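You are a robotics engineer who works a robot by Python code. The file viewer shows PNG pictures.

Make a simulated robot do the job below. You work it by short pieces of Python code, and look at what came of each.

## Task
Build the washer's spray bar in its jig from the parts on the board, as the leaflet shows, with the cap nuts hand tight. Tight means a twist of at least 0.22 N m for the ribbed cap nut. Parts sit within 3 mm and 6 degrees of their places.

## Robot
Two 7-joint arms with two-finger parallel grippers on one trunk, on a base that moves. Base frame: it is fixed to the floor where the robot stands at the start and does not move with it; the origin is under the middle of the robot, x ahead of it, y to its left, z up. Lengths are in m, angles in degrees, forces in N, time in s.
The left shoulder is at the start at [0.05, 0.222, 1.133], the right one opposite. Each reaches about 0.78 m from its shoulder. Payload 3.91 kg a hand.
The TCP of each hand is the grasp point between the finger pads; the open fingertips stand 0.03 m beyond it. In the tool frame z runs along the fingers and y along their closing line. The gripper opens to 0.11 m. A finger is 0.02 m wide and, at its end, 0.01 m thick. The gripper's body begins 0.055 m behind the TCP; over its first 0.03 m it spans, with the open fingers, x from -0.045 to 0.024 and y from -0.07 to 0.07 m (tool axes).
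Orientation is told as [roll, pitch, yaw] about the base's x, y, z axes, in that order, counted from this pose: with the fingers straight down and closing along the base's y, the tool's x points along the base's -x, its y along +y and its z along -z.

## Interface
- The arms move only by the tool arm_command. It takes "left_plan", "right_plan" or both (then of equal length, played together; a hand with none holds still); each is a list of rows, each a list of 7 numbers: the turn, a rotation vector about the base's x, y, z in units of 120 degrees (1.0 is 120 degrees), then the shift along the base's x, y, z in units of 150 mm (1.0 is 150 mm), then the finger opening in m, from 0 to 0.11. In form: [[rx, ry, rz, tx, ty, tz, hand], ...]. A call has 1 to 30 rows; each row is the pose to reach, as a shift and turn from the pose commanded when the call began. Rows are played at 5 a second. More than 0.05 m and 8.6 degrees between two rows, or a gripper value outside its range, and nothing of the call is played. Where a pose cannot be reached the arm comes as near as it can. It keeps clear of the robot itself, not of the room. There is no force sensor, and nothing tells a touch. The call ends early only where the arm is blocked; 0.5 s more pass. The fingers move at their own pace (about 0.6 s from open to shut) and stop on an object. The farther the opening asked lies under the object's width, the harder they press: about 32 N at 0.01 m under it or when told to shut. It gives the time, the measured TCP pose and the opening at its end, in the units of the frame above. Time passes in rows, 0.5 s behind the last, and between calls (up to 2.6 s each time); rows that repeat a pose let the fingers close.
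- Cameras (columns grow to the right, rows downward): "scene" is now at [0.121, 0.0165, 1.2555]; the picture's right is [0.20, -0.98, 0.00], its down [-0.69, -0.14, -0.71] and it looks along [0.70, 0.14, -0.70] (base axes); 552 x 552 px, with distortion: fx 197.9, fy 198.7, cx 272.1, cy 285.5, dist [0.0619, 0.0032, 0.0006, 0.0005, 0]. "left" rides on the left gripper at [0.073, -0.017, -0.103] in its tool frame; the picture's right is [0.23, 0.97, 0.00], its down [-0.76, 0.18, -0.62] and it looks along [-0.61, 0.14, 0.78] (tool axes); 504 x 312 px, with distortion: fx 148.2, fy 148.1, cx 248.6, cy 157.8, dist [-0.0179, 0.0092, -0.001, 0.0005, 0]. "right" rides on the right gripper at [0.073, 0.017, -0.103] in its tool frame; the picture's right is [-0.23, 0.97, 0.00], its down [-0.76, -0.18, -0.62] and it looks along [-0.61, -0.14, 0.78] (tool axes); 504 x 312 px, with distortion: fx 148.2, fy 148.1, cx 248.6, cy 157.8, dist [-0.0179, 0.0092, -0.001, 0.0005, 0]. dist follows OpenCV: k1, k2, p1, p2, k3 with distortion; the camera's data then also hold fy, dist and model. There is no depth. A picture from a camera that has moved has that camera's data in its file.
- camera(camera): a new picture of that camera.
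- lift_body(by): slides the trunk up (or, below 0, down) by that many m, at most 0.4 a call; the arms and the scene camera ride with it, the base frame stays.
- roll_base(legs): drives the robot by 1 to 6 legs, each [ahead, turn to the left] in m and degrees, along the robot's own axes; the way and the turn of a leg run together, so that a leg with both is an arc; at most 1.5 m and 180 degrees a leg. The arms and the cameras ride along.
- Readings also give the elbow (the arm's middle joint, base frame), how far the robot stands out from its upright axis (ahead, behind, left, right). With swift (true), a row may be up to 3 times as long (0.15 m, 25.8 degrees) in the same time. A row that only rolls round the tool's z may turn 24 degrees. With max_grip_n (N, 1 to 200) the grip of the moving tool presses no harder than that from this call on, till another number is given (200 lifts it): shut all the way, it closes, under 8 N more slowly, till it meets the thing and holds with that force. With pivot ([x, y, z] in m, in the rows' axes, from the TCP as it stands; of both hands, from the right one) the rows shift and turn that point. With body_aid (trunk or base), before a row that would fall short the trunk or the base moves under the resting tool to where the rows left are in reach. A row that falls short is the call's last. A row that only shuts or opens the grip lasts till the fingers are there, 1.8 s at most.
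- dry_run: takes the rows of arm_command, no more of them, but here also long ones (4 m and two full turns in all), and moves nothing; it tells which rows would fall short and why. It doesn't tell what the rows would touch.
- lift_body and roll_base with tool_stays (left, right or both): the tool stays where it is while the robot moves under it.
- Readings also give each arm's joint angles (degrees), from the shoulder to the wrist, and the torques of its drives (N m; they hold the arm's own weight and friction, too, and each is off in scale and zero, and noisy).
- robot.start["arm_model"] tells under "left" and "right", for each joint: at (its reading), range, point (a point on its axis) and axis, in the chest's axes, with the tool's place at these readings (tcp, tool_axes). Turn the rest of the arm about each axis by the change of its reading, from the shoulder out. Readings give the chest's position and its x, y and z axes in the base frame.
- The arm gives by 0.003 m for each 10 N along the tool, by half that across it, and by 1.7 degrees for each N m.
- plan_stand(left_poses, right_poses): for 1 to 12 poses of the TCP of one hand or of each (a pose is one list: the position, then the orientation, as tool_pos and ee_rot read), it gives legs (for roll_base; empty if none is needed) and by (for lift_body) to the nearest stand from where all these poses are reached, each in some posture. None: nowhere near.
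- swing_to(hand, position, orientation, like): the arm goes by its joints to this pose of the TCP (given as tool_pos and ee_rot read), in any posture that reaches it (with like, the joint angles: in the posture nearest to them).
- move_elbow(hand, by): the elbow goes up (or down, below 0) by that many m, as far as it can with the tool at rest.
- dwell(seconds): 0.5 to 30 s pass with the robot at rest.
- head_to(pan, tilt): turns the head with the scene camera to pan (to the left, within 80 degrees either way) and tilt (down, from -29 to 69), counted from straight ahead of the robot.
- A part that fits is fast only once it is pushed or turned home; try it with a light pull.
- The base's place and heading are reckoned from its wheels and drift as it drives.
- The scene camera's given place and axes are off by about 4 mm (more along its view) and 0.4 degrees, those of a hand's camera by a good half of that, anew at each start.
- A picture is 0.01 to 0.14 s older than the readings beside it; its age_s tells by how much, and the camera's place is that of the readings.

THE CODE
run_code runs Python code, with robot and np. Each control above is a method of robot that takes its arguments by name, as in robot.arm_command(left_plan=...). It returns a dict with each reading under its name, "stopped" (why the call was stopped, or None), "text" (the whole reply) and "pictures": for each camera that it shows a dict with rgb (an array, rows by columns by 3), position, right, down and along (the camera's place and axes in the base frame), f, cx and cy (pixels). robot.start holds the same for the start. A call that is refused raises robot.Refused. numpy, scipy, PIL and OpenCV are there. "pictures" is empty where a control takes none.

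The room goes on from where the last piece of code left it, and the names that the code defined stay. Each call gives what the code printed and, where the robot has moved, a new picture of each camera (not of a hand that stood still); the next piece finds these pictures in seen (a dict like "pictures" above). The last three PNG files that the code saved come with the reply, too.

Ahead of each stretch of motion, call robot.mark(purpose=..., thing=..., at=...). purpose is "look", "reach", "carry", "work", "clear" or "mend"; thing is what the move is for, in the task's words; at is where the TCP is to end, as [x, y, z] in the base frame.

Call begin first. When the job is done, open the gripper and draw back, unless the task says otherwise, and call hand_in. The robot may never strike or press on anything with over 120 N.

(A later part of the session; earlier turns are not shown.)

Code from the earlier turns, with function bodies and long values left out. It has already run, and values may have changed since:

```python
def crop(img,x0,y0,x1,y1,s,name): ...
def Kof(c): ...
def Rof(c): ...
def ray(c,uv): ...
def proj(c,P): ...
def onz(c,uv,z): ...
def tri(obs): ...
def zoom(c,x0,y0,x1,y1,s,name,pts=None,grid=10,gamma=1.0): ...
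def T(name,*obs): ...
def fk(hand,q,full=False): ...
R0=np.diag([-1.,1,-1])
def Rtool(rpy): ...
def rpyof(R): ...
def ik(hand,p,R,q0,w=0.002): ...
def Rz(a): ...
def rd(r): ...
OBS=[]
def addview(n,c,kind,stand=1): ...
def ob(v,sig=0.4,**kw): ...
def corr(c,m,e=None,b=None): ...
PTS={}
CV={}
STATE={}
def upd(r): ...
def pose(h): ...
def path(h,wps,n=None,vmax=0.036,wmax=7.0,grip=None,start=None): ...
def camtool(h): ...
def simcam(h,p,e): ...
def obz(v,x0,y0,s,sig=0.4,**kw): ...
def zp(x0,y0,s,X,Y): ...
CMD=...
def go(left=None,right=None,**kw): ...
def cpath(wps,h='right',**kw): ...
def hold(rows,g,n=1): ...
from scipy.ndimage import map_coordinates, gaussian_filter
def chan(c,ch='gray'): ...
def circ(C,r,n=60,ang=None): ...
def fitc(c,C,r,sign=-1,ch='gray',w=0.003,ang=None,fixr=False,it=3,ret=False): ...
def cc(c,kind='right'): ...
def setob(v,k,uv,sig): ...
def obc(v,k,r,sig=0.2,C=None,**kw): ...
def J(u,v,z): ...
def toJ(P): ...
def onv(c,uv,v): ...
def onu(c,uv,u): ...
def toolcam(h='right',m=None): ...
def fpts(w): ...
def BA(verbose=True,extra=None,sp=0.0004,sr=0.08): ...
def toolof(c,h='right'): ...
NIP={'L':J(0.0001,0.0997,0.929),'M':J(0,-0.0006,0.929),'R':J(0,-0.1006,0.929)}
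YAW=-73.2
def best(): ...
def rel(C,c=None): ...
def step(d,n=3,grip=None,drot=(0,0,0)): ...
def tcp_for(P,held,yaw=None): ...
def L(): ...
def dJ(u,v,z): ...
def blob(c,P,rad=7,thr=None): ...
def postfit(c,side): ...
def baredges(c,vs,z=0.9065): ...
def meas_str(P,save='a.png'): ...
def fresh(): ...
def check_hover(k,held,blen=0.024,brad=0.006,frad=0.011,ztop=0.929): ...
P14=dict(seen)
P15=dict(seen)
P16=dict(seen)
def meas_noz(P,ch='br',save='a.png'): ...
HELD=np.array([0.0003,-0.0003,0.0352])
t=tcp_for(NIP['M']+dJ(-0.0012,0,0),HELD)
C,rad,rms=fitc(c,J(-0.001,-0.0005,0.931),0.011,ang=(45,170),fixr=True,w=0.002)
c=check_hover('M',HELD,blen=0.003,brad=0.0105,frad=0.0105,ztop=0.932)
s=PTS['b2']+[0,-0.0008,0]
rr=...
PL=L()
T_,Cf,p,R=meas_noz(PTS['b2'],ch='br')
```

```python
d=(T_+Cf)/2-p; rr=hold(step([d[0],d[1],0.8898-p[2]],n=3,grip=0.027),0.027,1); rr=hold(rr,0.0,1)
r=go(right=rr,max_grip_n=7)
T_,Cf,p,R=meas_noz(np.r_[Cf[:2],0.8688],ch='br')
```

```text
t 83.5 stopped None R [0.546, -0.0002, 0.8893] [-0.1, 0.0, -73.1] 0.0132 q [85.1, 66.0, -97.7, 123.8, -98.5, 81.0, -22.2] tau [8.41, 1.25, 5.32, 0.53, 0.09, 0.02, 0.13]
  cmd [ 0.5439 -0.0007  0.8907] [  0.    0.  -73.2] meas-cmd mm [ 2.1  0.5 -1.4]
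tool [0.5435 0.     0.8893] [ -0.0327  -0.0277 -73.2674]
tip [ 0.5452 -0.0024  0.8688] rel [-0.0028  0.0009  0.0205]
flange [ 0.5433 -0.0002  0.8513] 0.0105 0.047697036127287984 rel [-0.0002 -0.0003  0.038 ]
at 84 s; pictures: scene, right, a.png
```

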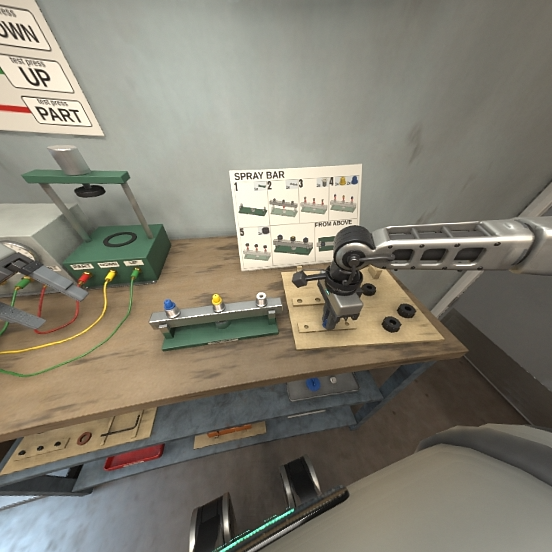

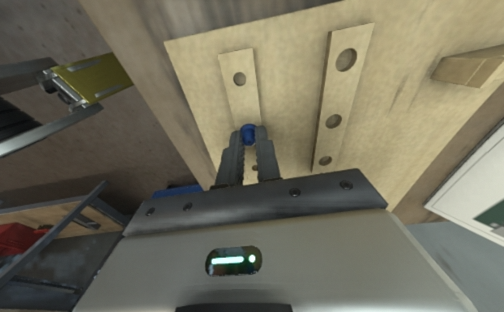

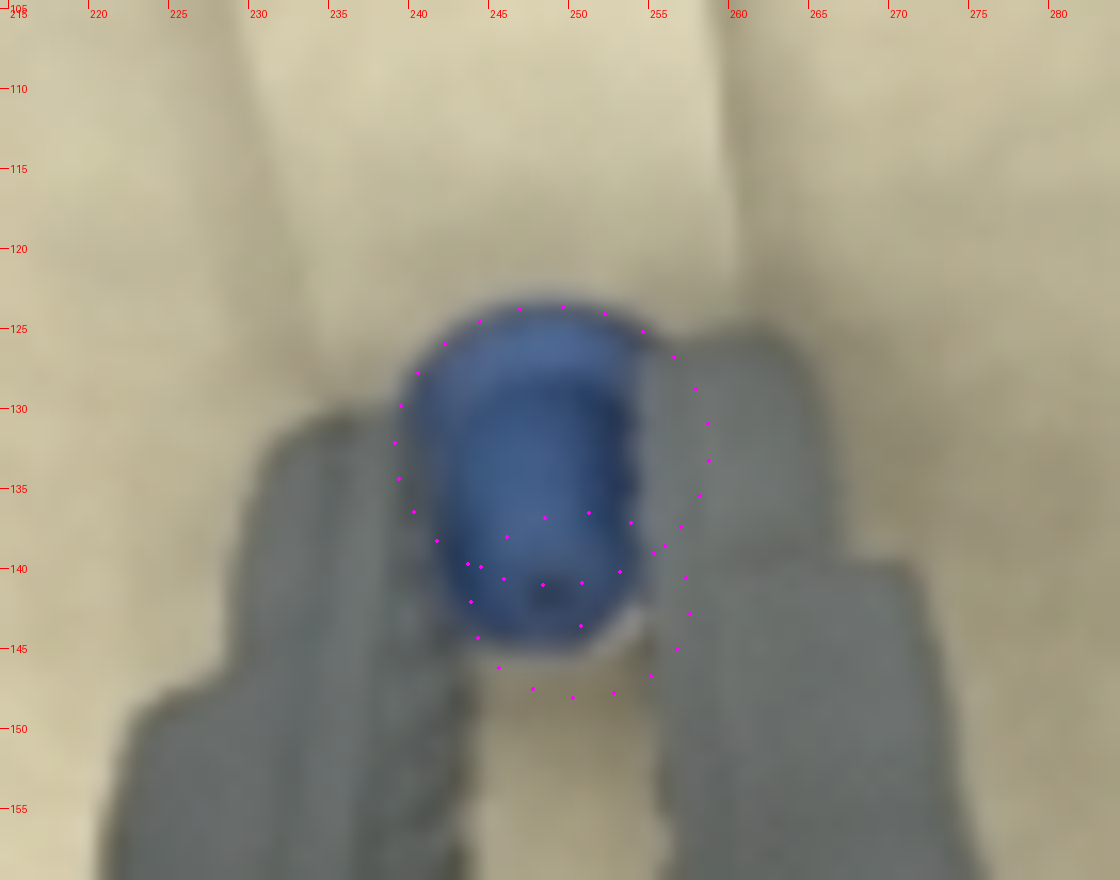

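```python
HELD=np.array([-0.0002,-0.0003,0.0355])
t=tcp_for(NIP['R']+dJ(-0.0018,-0.0007,0),HELD); print(t)
robot.mark(purpose='carry',thing='blue nozzle',at=[t[0],t[1],0.970])
p=CMD['right'][0]
rr=cpath([(p+[0,0,0.04],[0,0,YAW]),([0.5445,0.06,0.99],[0,0,YAW]),([t[0],t[1]-0.028,1.003],[0,0,YAW]),([t[0],t[1],0.984],[0,0,YAW])],vmax=0.032)
r=go(right=rr)
c=check_hover('R',HELD,blen=0.008,brad=0.004,frad=0.0105,ztop=0.932); print(baredges(c,[-0.03,-0.045,-0.06,-0.07]).tolist())
C,rad,rms=fitc(c,NIP['M']+[0,0,0.005],0.0105,ch='yb',w=0.003); print(toJ(C),rad,rms)
c16=cc(P16['right']); print('earlier',baredges(c16,[-0.03,-0.045,-0.06]).tolist())
for k in 'MR':
    C,rad,rms=fitc(c16,NIP[k]+[0,0,0.003],0.005,sign=1,w=0.003); print(k,toJ(C),rad,rms)
    C,rad,rms=fitc(c16,NIP[k]+[0,0,0.003],0.011,ch='blue',w=0.003); print(k,toJ(C),rad,rms)
```

```text
[0.5457 0.1643 0.9645]
t 86.1 stopped None R [0.5459, 0.1654, 0.9831] [-0.2, -0.1, -73.2] 0.0132 q [97.0, 33.2, -92.4, 103.0, -83.9, 90.1, -11.2] tau [11.88, 1.11, 5.81, -0.27, 0.0, -0.03, 0.14]
  cmd [0.5457 0.1643 0.984 ] [  0.    0.  -73.2] meas-cmd mm [ 0.2  1.1 -0.9]
tool [0.5456 0.1651 0.9821] [ -0.0501  -0.089  -73.382 ]
flange [-0.0016 -0.1006  0.9466] bottom [-0.0016 -0.1006  0.9386] nip [-0.     -0.1006  0.932 ]
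[[-30.0, -1.04, 25.77], [-45.0, -1.11, 25.74], [-60.0, -1.1, 25.9], [-70.0, -1.26, 25.84]]
[-0.0019 -0.0004  0.934 ] 0.010878076810313199 0.056344615377986254
earlier [[-30.0, -0.84, 25.86], [-45.0, -0.89, 25.8], [-60.0, -0.89, 25.99]]
M [-0.0008 -0.0008  0.932 ] 0.005337571128987785 0.046318056333769134
M [-0.0009 -0.0013  0.932 ] 0.011127008923976108 0.05854026374931694
R [-0.0012 -0.1007  0.932 ] 0.004913330266041361 0.13724918299317906
R [-0.0014 -0.1015  0.932 ] 0.010867052530318479 0.10765050267319554
at 86 s; pictures: scene, right, a.png, b.png
```

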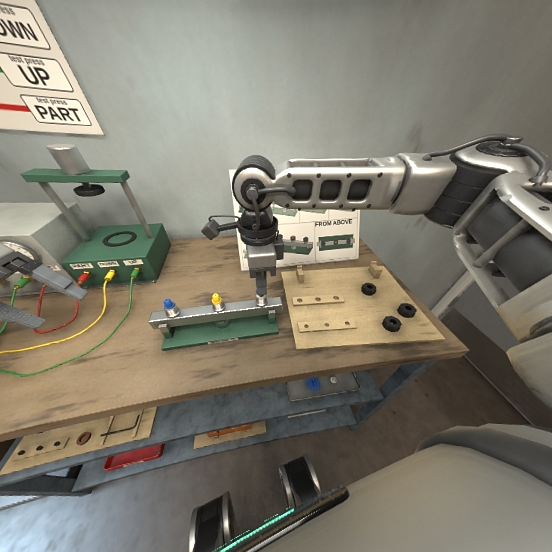

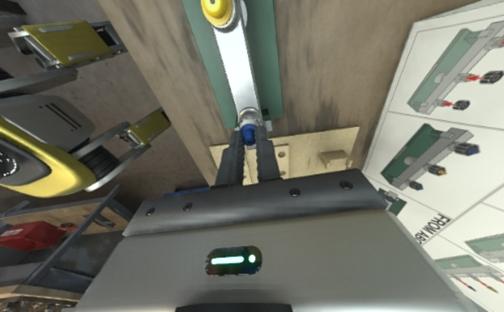

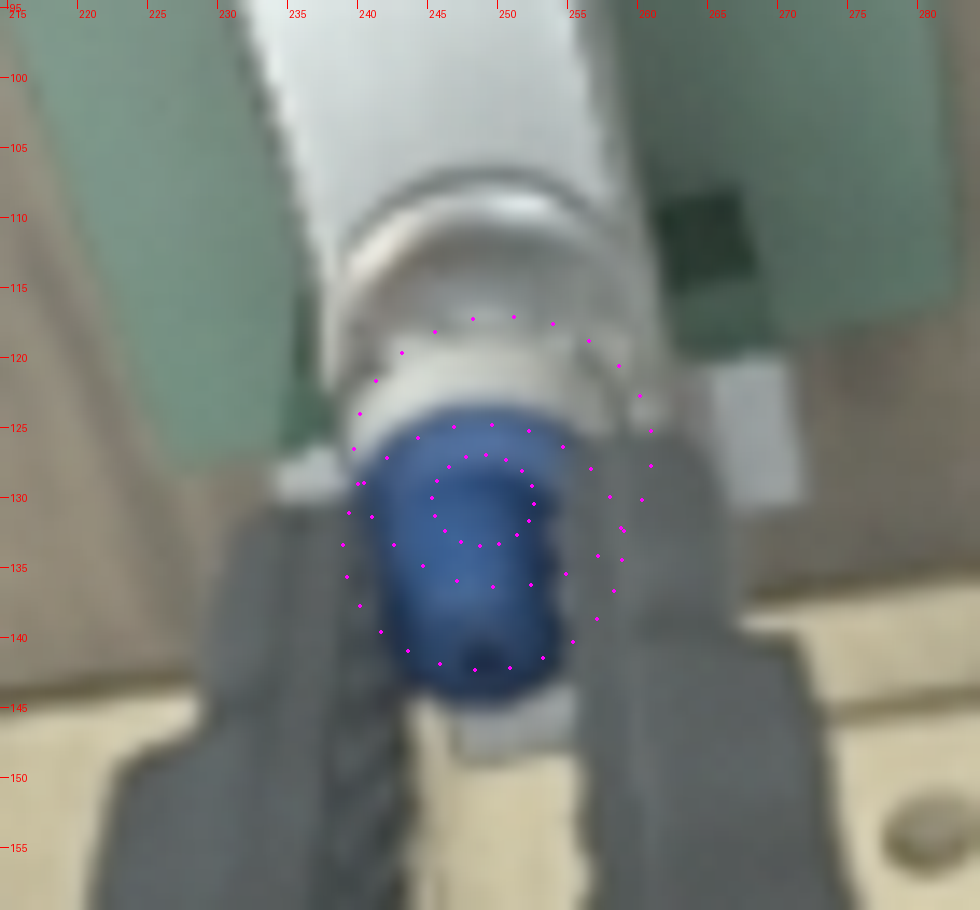

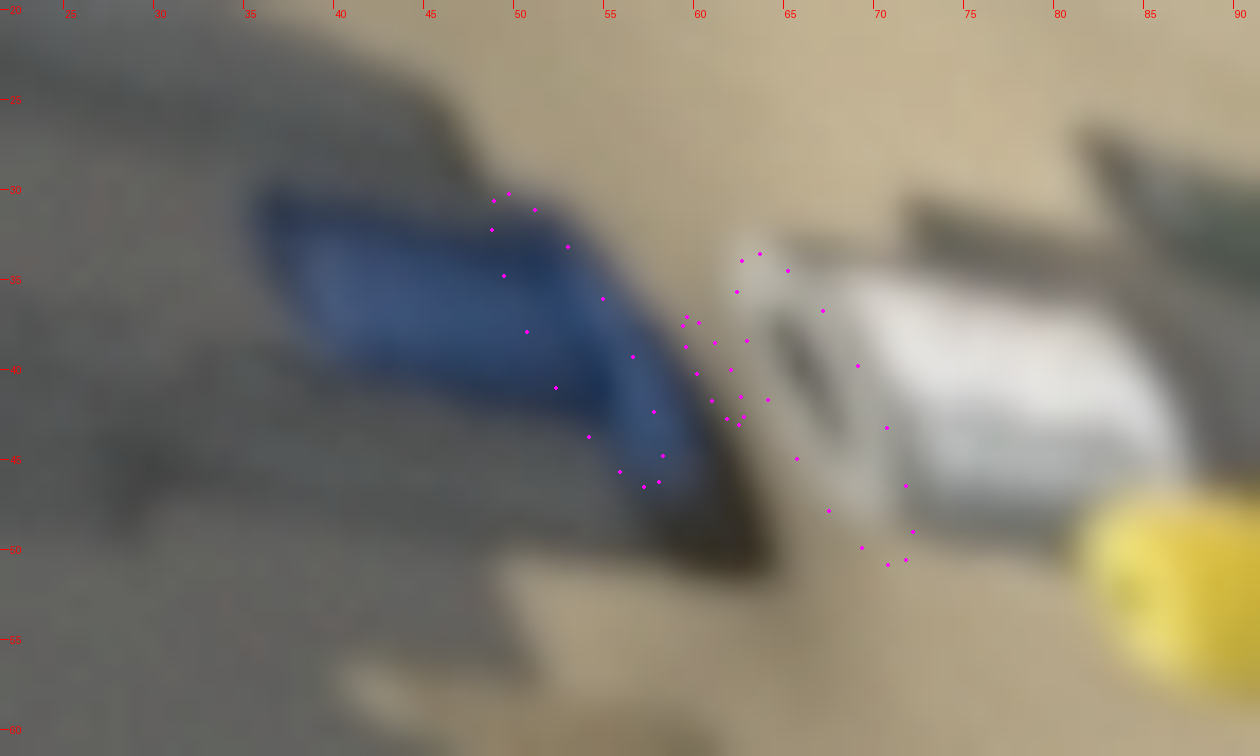

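```python
rr=step(dJ(0.0002,0,-0.0126),n=4)
r=go(right=rr)
ok=r['stopped'] is None and abs(pose('right')[0][2]-0.9704)<0.002
c=check_hover('R',HELD,blen=0.003,brad=0.0105,frad=0.0105,ztop=0.932); print(baredges(c,[-0.03,-0.045,-0.06,-0.07]).tolist())
if ok:
    p=CMD['right'][0]
    robot.mark(purpose='clear',thing='blue nozzle',at=[p[0],p[1],1.0])
    r=go(right=[[0,0,0,0,0,0,0.030]])
    PL=L(); zoom(PL,35,15,105,65,16,'c.png',gamma=0.7,grid=5)
```

```text
t 87.2 stopped None R [0.5463, 0.1651, 0.9709] [-0.1, -0.1, -73.1] 0.0132 q [95.8, 33.5, -93.1, 103.2, -85.2, 89.0, -11.3] tau [11.88, 0.41, 5.79, -0.23, 0.0, -0.11, 0.21]
  cmd [0.5459 0.1643 0.9714] [  0.    0.  -73.2] meas-cmd mm [ 0.4  0.8 -0.5]
tool [0.5482 0.1654 0.9716] [  0.0389  -0.0404 -73.3534]
flange [ 0.001  -0.1009  0.9361] bottom [ 0.001  -0.1009  0.9331] nip [-0.     -0.1006  0.932 ]
[[-30.0, 0.63, 25.91], [-45.0, 0.56, 25.94], [-60.0, 0.49, 25.94], [-70.0, 0.47, 25.95]]
t 87.8 stopped None R [0.5461, 0.1652, 0.9707] [-0.1, -0.1, -73.1] 0.0307 q [95.8, 33.5, -93.1, 103.2, -85.3, 89.0, -11.3] tau [12.42, 0.8, 5.8, -0.54, 0.09, 0.01, 0.11]
  cmd [0.5459 0.1643 0.9714] [  0.    0.  -73.2] meas-cmd mm [ 0.2  0.9 -0.7]
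at 88 s; pictures: scene, right, a.png, b.png, c.png
```

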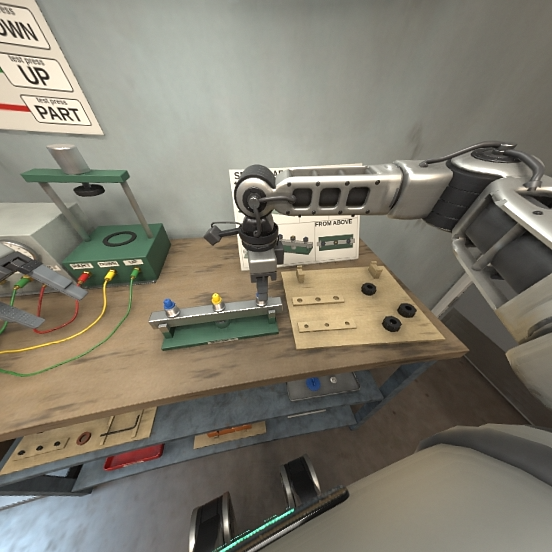

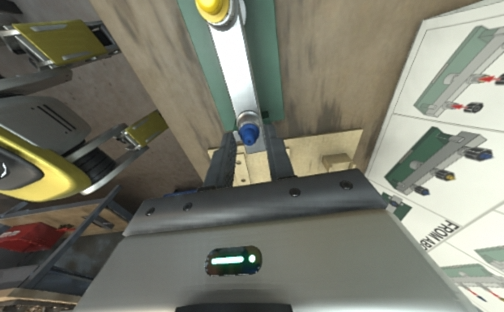

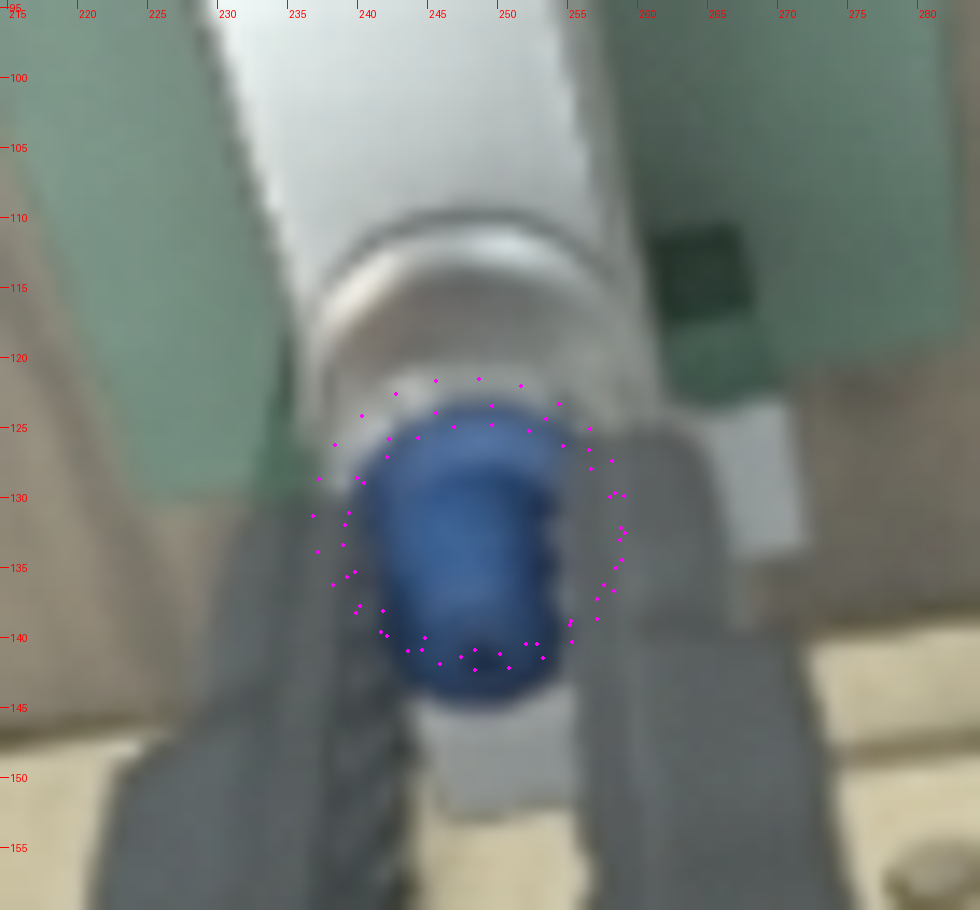

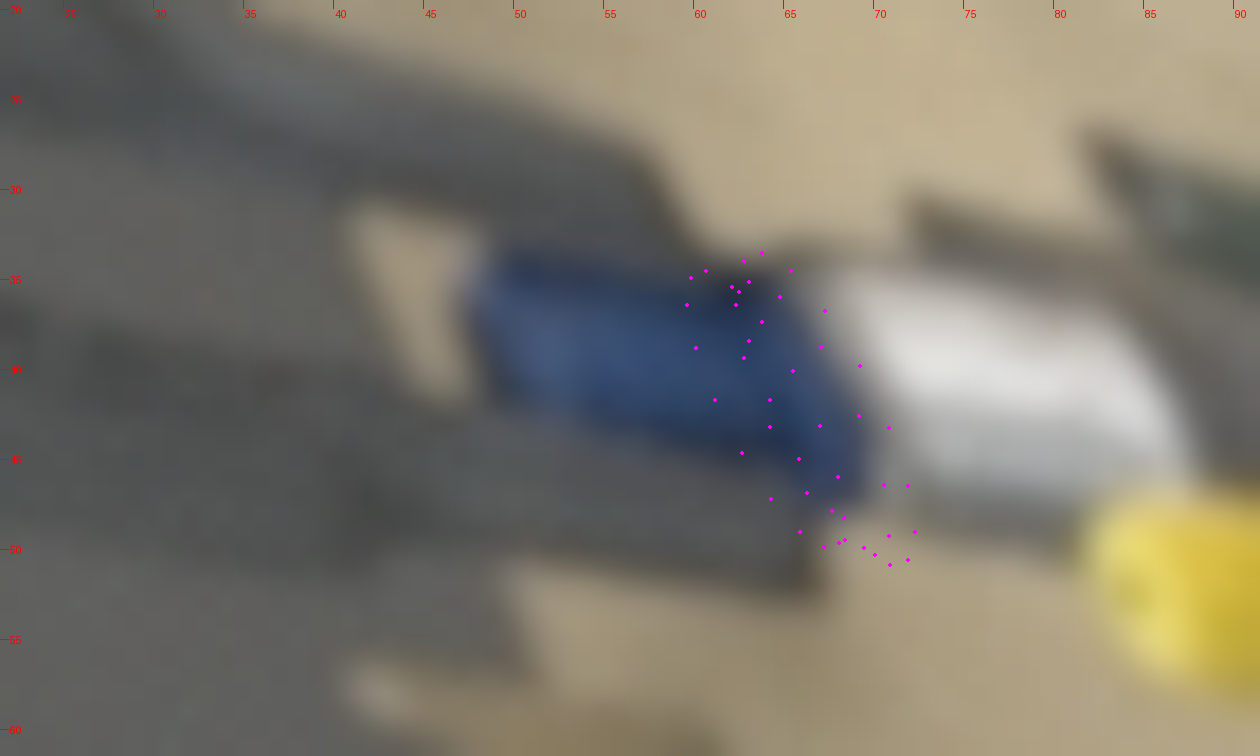

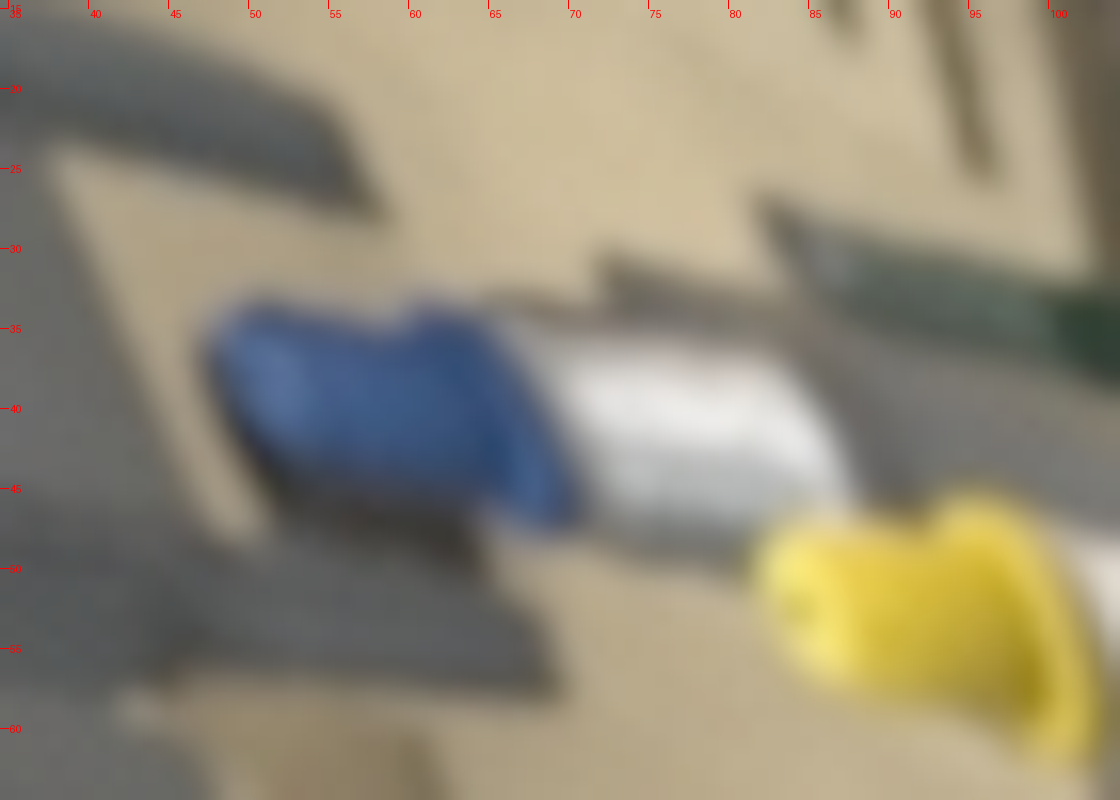

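```python
P17=dict(seen)
def ribs(c,C,z=None,r=0.0207):
    img=chan(c,'yb')+0.5*chan(c); best_=[]
    th=np.arange(0,360,1.0); D=np.stack([np.cos(np.radians(th)),np.sin(np.radians(th)),0*th],1)
    view=np.array(C)-c['position']; far=(D@(view*[1,1,0])/np.linalg.norm(view[:2]))>-0.1
    uv=proj(c,C+r*D); pr=map_coordinates(img,[uv[:,1],uv[:,0]],order=1)
    pr=pr-gaussian_filter(pr,20,mode='wrap')
    z_=(-(pr*far)*np.exp(8j*np.radians(th))).sum()
    return (np.degrees(np.angle(z_))/8)%45,abs(z_)/far.sum()
NUT={}
for k in('nutA','nutB','nutC'):
    for nm,PP in(('14',P14),('15',P15)):
        c=cc(PP['right']); C,rad,rms=fitc(c,np.r_[PTS[k][:2],0.8645],0.008,sign=1,w=0.004); print(k,nm,C,round(rad,4),round(rms,2),ribs(c,C)); NUT[k]=C
    print(tri([(cc(PP['right']),proj(cc(PP['right']),fitc(cc(PP['right']),NUT[k],0.008,sign=1,w=0.004)[0])[0]) for PP in(P14,P15)]+[(CV[v],uv) for v,kk,uv,_ in OBS if kk==k and v in('r1','r2','r3','r4')]))
c=cc(P15['right']); C=NUT['nutC']; a=ribs(c,C)[0]
zoom(c,150,65,215,135,14,'a.png',pts=proj(c,np.vstack([circ(C,0.0195,40),circ(C-[0,0,0.0205],0.0195,40),circ(C,0.022,8,(a,a+315))])),gamma=0.6)
for k,yaw in (('L',80),('M',80),('R',80),('L',-245)):
    q,e,mg=ik('right',Rz(-25.9)@(NIP[k]+[0,0,0.03]-[0.1169,0.0743,1.133]),Rz(yaw-25.9)@R0,STATE['right_joint angles']); print(k,yaw,q.round(0),round(e,4))
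```

```text
nutA 14 [ 0.5659 -0.1555  0.8645] 0.0071 0.09 (np.float64(31.34773218545896), np.float64(0.9007903165823947))
nutA 15 [ 0.5683 -0.154   0.8645] 0.0073 0.08 (np.float64(11.740461276357166), np.float64(1.7779055663626662))
(array([ 0.5664, -0.1544,  0.8637]), [array([-0.1, -1.1]), array([-0.2,  0.3]), array([-0.1, -0.2]), array([0.1, 0. ]), array([0.1, 0.6]), array([ 0. , -0.1])])
nutB 14 [ 0.6159 -0.2057  0.8645] 0.0071 0.06 (np.float64(29.12850286068133), np.float64(0.3287634333009532))
nutB 15 [ 0.6182 -0.2041  0.8645] 0.0071 0.09 (np.float64(12.589751595484525), np.float64(1.4451299249851832))
(array([ 0.6168, -0.2049,  0.864 ]), [array([ 0.1, -0.8]), array([-0.3,  0.4]), array([-0.3, -0. ])])
nutC 14 [ 0.6854 -0.128   0.8645] 0.0075 0.04 (np.float64(32.70077664528014), np.float64(0.9331207932633866))
nutC 15 [ 0.6872 -0.1265  0.8645] 0.0075 0.05 (np.float64(36.645233235702), np.float64(0.8062045602162059))
(array([ 0.6858, -0.1271,  0.8633]), [array([ 0. , -1.4]), array([-0.2,  0.9]), array([-0.2, -0.2]), array([0.1, 0.1])])
L 80 [  95.   -6.  -94.   65.  -84.   88. -164.] 0.0
M 80 [  96.   15.  -95.   88.  -84.   87. -161.] 0.0
R 80 [  97.   33.  -95.  103.  -85.   87. -164.] 0.0
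L -245 [ 97.  -6. -97.  65. -81.  86. 161.] 0.0
at 88 s; pictures: a.png
```

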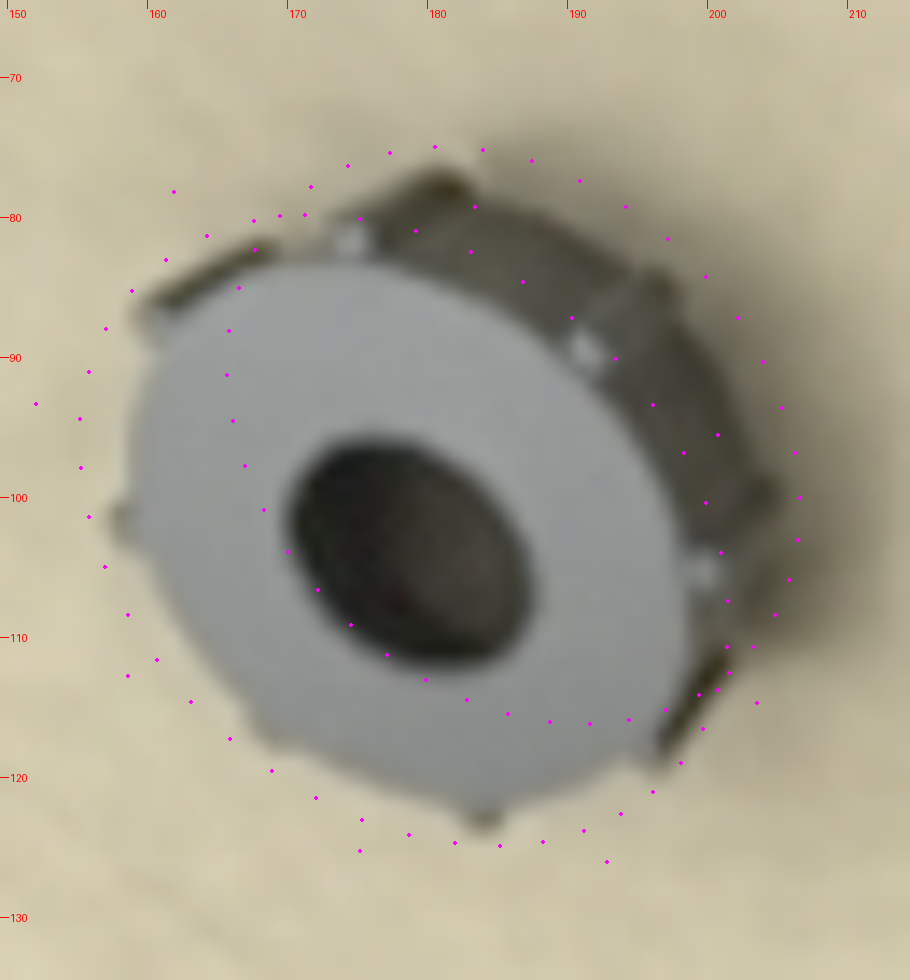

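```python
def ang_of(c,C,pp,box):
    out=[]
    for X,Y in pp:
        P=onz(c,zp(*box,X,Y),C[2]-0.0005); d=P-C; out.append((round(np.degrees(np.arctan2(d[1],d[0]))%45,1),round(np.hypot(d[0],d[1])*1000,1)))
    return out
c=cc(P15['right']); print(ang_of(c,NUT['nutC'],[(350,240),(585,350),(703,572),(660,762),(483,822),(268,742),(120,522),(150,318)],(150,65,14)))
print(fitc(c,NUT['nutC'],0.017,sign=1,ch='yb',w=0.002,ang=(150,300))[1])
c=cc(P14['right'])
CA=fitc(c,NUT['nutA'],0.0075,sign=1,w=0.004)[0]; CB=fitc(c,NUT['nutB'],0.0075,sign=1,w=0.004)[0]
print(ang_of(c,CA,[(300,232),(416,302),(142,288),(418,445),(188,228)],(110,125,11)))
print(ang_of(c,CB,[(805,372),(921,373),(1012,440),(1015,515),(958,560),(748,412)],(110,125,11)))
NUT={'nutA':np.array([0.5664,-0.1544,0.864]),'nutB':np.array([0.6168,-0.2049,0.864]),'nutC':np.array([0.6858,-0.1271,0.864])}
```

```text
[(np.float64(12.0), np.float64(18.2)), (np.float64(13.6), np.float64(18.3)), (np.float64(13.7), np.float64(18.0)), (np.float64(14.3), np.float64(18.5)), (np.float64(15.1), np.float64(18.0)), (np.float64(14.2), np.float64(18.1)), (np.float64(9.7), np.float64(17.9)), (np.float64(11.4), np.float64(18.1))]
0.016779413136423824
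[(np.float64(36.0), np.float64(19.7)), (np.float64(39.5), np.float64(19.5)), (np.float64(28.6), np.float64(17.5)), (np.float64(44.1), np.float64(17.7)), (np.float64(30.4), np.float64(18.8))]
[(np.float64(33.9), np.float64(18.1)), (np.float64(33.5), np.float64(19.5)), (np.float64(34.9), np.float64(19.4)), (np.float64(37.0), np.float64(17.8)), (np.float64(38.8), np.float64(17.4)), (np.float64(25.4), np.float64(18.0))]
at 88 s; pictures: none, as the robot has not moved
```

```python
p=CMD['right'][0]; s=NUT['nutC']; YN=-9.5
robot.mark(purpose='reach',thing='cap nut',at=[s[0],s[1],0.882])
up=cpath([(p+[0,0,0.027],[0,0,YAW]),([0.58,0.09,1.002],[0,0,-58]),([0.67,-0.095,0.965],[0,0,-16]),([s[0],s[1],0.93],[0,0,YN]),([s[0],s[1],0.906],[0,0,YN])],grip=0.054,vmax=0.036)
d=robot.dry_run(right_plan=up); print(len(up),d['text'])
if 'every row' in d['text']: r=go(right=up); PL=L(); zoom(PL,40,20,200,120,8,'b.png')
def meas_nut(P,save='a.png'):
    c=cc(fresh()); p,R=toolof(seen['right']); print('tool',p,rpyof(R))
    C,rad,rms=fitc(c,P,0.0075,sign=1,w=0.0035); print('hole',C,round(rad,4),round(rms,2),'rel',rel(C))
    y=rpyof(R)[2]
    zoom(c,210,100,290,170,14,save,pts=proj(c,np.vstack([circ(C,rad,16),circ(C,0.0168,32),circ(C,0.0185,8,(y+22.5,y+337.5))])),grid=5,gamma=0.6)
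    return C,p,R
C,p,R=meas_nut(s)
```

```text
16 every row is in reach
t 91.4 stopped None R [0.6872, -0.1261, 0.9052] [0.2, -0.1, -9.6] 0.0532 q [84.1, 74.4, -90.9, 93.2, -91.9, 83.3, -125.6] tau [8.37, 2.05, 5.57, 0.19, 0.08, -0.05, 0.19]
  cmd [ 0.6858 -0.1271  0.906 ] [ 0.   0.  -9.5] meas-cmd mm [ 1.4  1.  -0.8]
tool [ 0.6878 -0.1258  0.9059] [ 0.0567 -0.0079 -9.7363]
hole [ 0.6875 -0.1256  0.864 ] 0.0086 0.1 rel [0.0004 0.0001 0.0419]
at 91 s; pictures: scene, right, b.png, a.png
```

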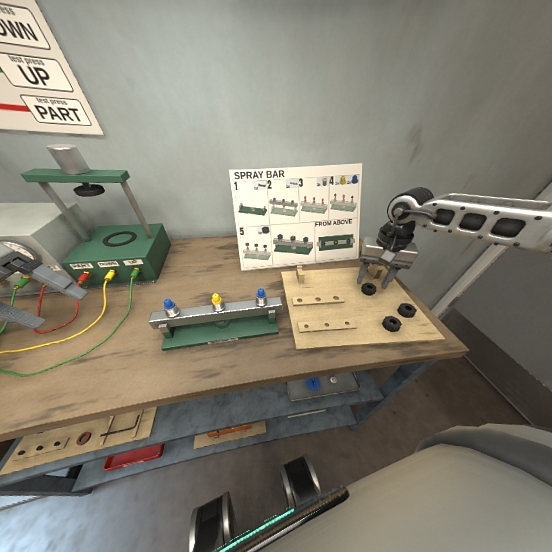

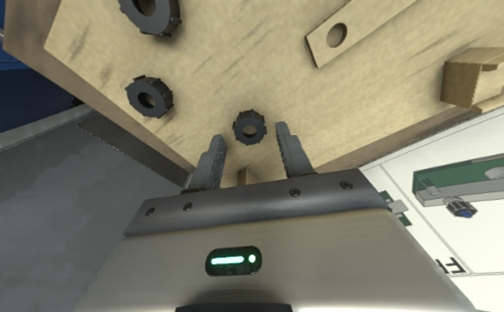

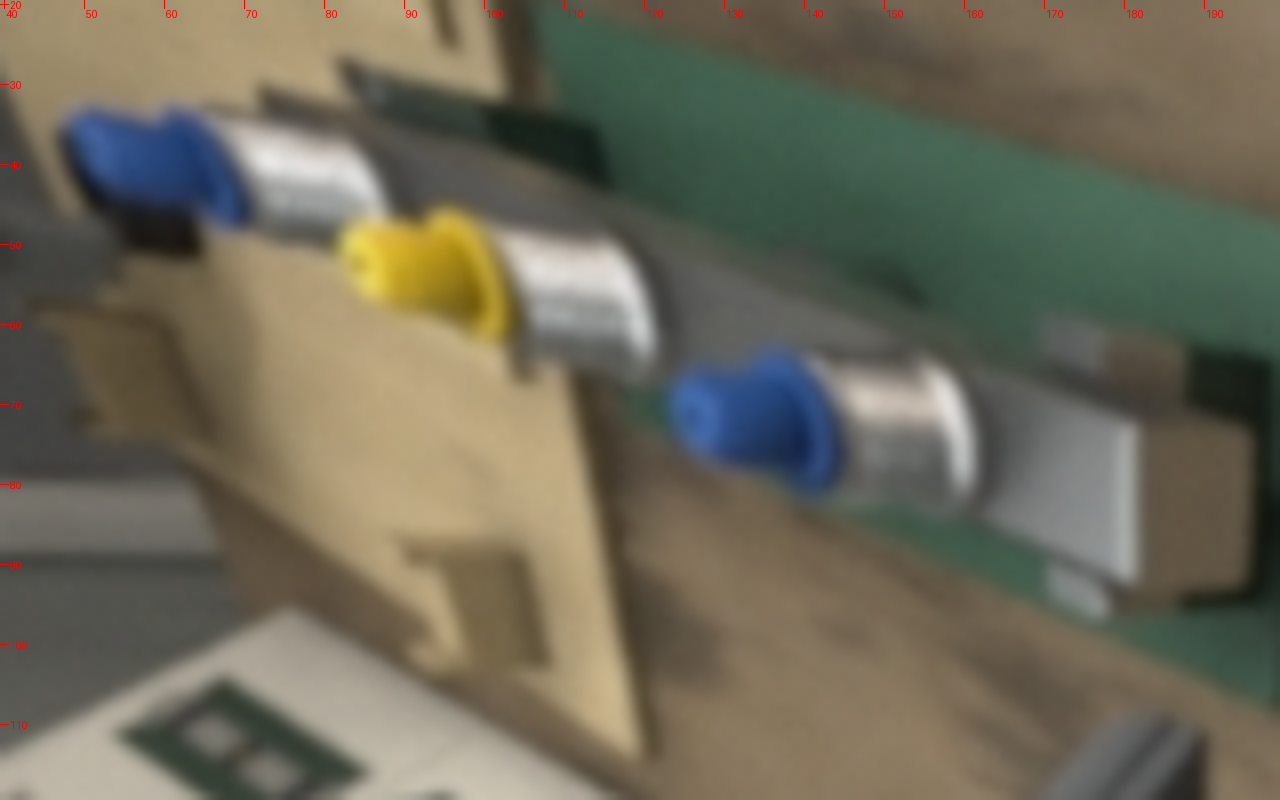

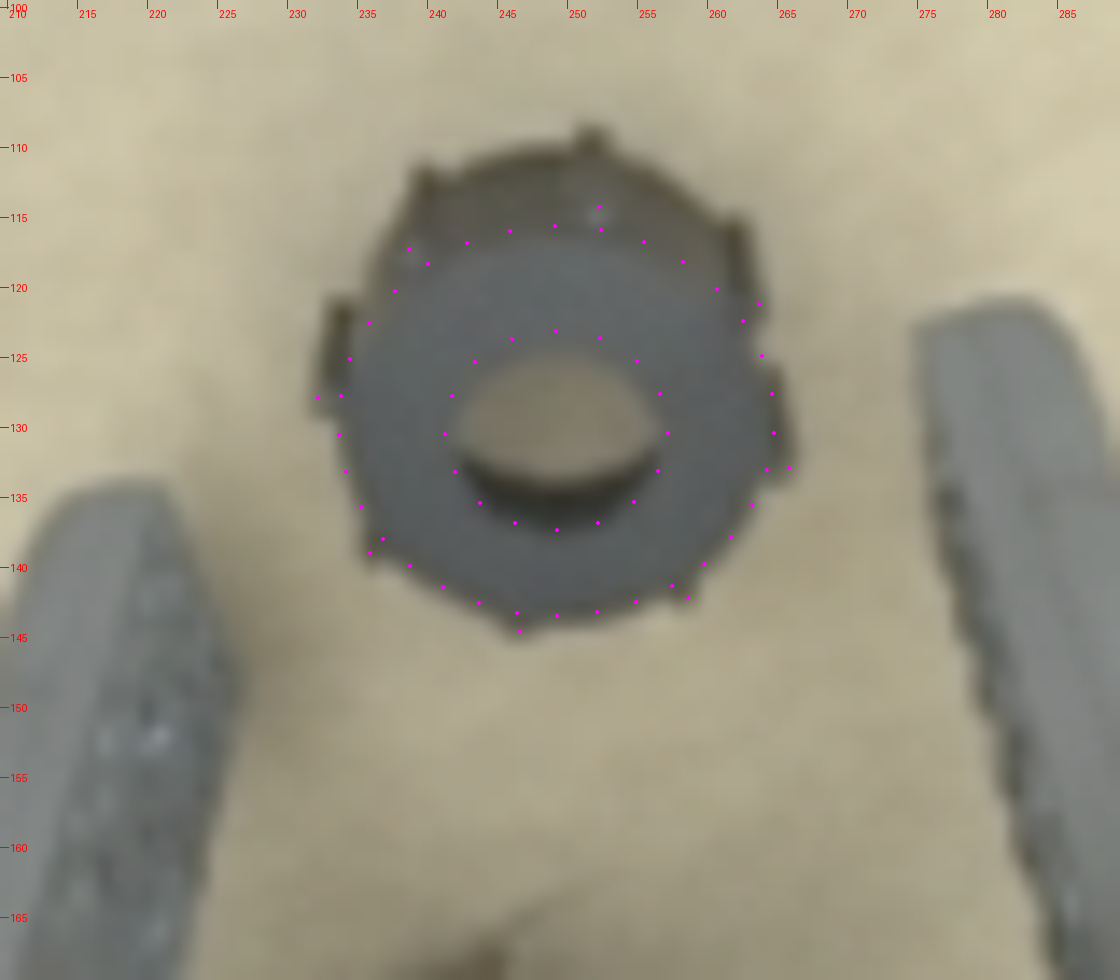

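```python
def meas_nut(P,save='a.png'):
    c=cc(fresh()); p,R=toolof(seen['right']); print('tool',p,rpyof(R)); y=rpyof(R)[2]
    C1,rad,rms=fitc(c,P,0.0168,sign=1,ch='gray',w=0.004,ang=(y-70,y+70),fixr=True); print('far rim',C1,round(rms,2),'rel',rel(C1))
    C2,rad,rms=fitc(c,np.array(P)-[0,0,0.020],0.0168,sign=1,ch='gray',w=0.004,ang=(y+180-55,y+180+55),fixr=True); print('near foot',C2,round(rms,2),'rel',rel(C2))
    C=(C1+C2)/2; C[2]=P[2]
    zoom(c,210,100,290,170,14,save,pts=proj(c,np.vstack([circ(C,0.0075,16),circ(C,0.0168,32),circ(C-[0,0,0.02],0.0168,16,(y+100,y+260)),circ(C,0.0185,8,(y+22.5,y+337.5))])),grid=5,gamma=0.6)
    return C,p,R
C,p,R=meas_nut(C,'b.png')
d=C-p
if np.hypot(d[0],d[1])<0.002:
    rr=hold(step([d[0],d[1],0.8825-p[2]],n=4,grip=0.048),0.048,1); rr=hold(rr,0.0,1)
    r=go(right=rr,max_grip_n=14)
    C,p,R=meas_nut(C)
```

```text
tool [ 0.6878 -0.1258  0.9059] [ 0.0567 -0.0079 -9.7363]
far rim [ 0.6886 -0.1262  0.864 ] 0.1 rel [-0.0009 -0.0003  0.0419]
near foot [ 0.6887 -0.1262  0.844 ] 0.1 rel [-0.0009 -0.0004  0.0619]
t 93.6 stopped None R [0.6876, -0.1279, 0.8831] [0.2, 0.0, -9.6] 0.0364 q [81.3, 73.9, -91.8, 92.0, -92.7, 79.8, -126.0] tau [9.08, 2.48, 5.77, 0.4, 0.13, 0.07, 0.09]
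  cmd [ 0.6866 -0.1275  0.8826] [ 0.   0.  -9.5] meas-cmd mm [ 1.  -0.4  0.5]
tool [ 0.6884 -0.1291  0.8835] [ 0.1326 -0.1514 -9.7645]
far rim [ 0.6887 -0.1296  0.864 ] 0.1 rel [-0.0004 -0.0004  0.0195]
near foot [ 0.6884 -0.1297  0.844 ] 0.12 rel [-0.0001 -0.0006  0.0395]
at 94 s; pictures: scene, right, b.png, a.png
```

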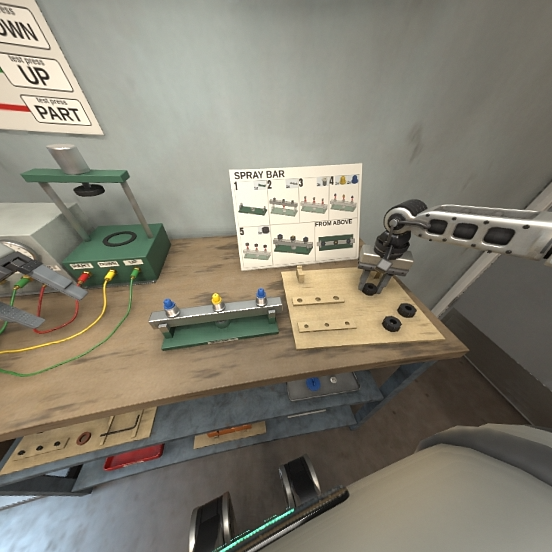

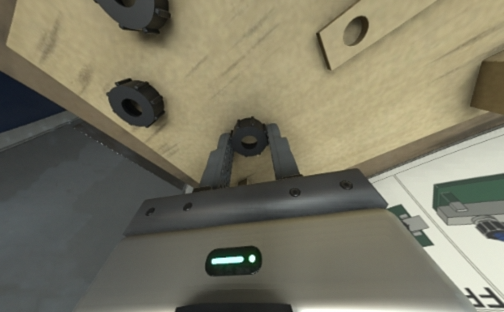

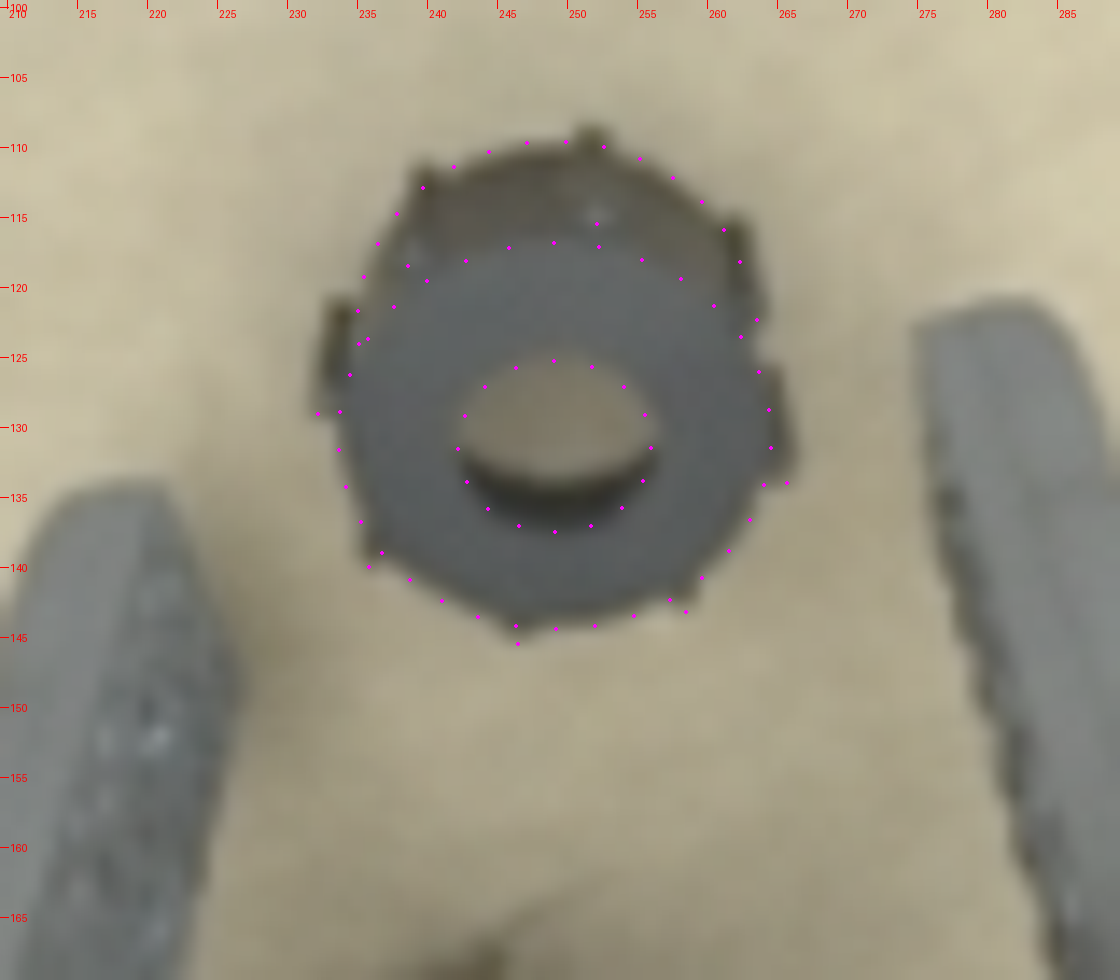

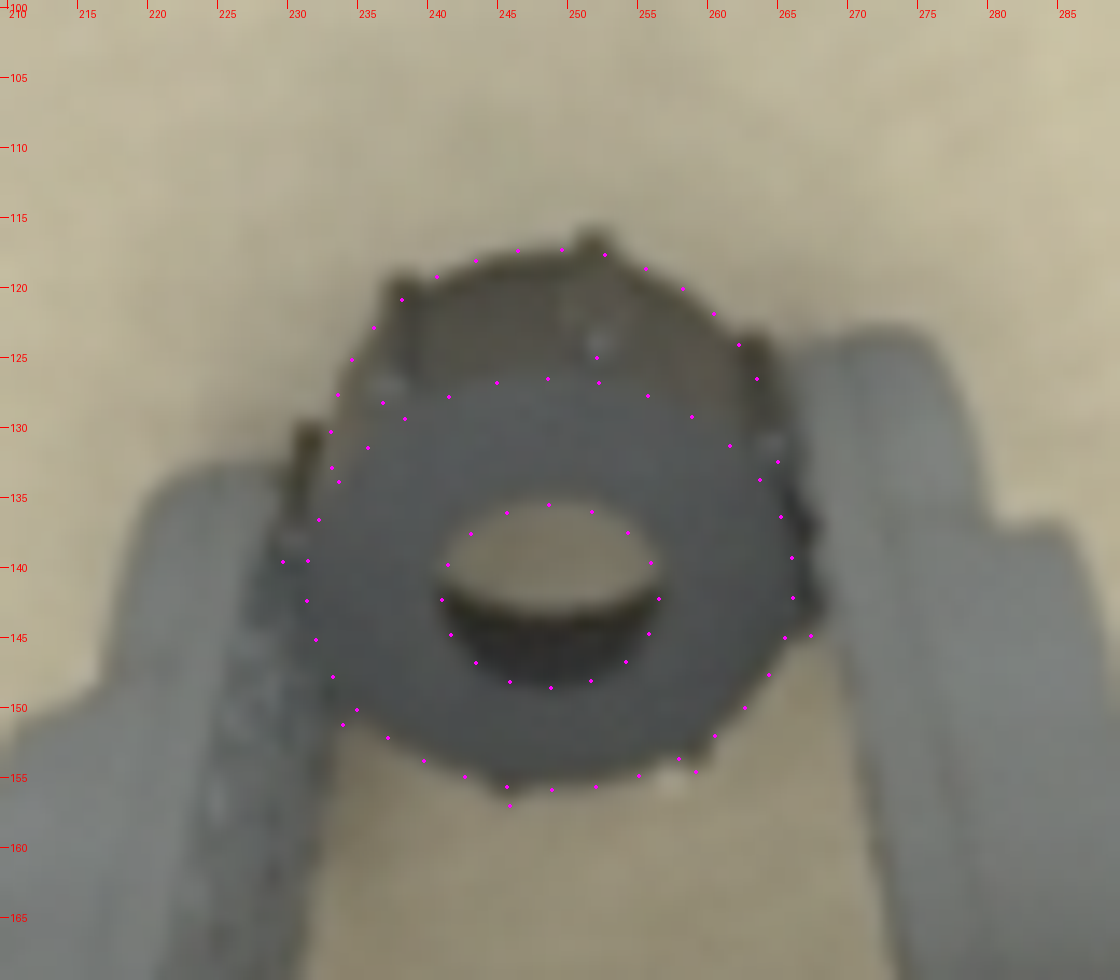

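```python
HELD=np.array([-0.0001,-0.0004,0.019]); YS=80
t=tcp_for(NIP['L']+dJ(-0.001,0,0),HELD,YS); print(t)
robot.mark(purpose='carry',thing='cap nut',at=[t[0],t[1],0.962])
p=CMD['right'][0]
rr=cpath([(p+[0,0,0.045],[0,0,YN]),([0.645,-0.01,1.0],[0,0,18]),([0.55,0.24,1.02],[0,0,66]),([t[0]+0.008,t[1]-0.014,1.016],[0,0,YS-1]),([t[0],t[1],0.996],[0,0,YS])],vmax=0.036)
d=robot.dry_run(right_plan=rr); print(len(rr),d['text'])
def check_nut(k,held,chs='br'):
    c=cc(fresh()); p,R=toolof(seen['right']); print('tool',p,rpyof(R))
    F=p+R@held; B=p+R@(held+[0,0,0.02]); N=NIP[k]+dJ(-0.001,0,0); print('top',toJ(F),'bottom',toJ(B),'nip',toJ(N))
    pts=np.vstack([circ(F,0.0168,24),circ(B,0.0168,24),circ(N,0.012,24),[N+[0,0,0.021]],circ(N-[0,0,0.0225],0.014,24)])
    zoom(c,200,80,300,170,11,'a.png',pts=proj(c,pts),grid=5,gamma=0.7)
    cl=cc(L(),'left'); u=proj(cl,N)[0].astype(int)
    zoom(cl,max(0,u[0]-55),max(0,u[1]-28),u[0]+25,u[1]+24,16,'b.png',pts=proj(cl,pts),grid=5,gamma=0.7)
    return c,cl
if 'every row' in d['text']:
    r=go(right=rr); c,cl=check_nut('L',HELD)
```

```text
[0.4878 0.3567 0.948 ]
23 every row is in reach
t 98.5 stopped None R [0.49, 0.3577, 0.997] [0.3, 0.1, 79.8] 0.0364 q [95.2, -5.9, -87.7, 63.6, -85.8, 93.9, -164.1] tau [13.31, 1.42, 4.78, -0.59, 0.03, -0.01, 0.13]
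  cmd [0.4878 0.3567 0.996 ] [ 0.  0. 80.] meas-cmd mm [2.2 1.  1. ]
tool [0.4896 0.3561 0.9963] [ 0.2904  0.0514 79.8065]
top [0.0006 0.0987 0.9773] bottom [0.0005 0.0987 0.9573] nip [-0.0009  0.0997  0.929 ]
at 99 s; pictures: scene, right, a.png, b.png
```

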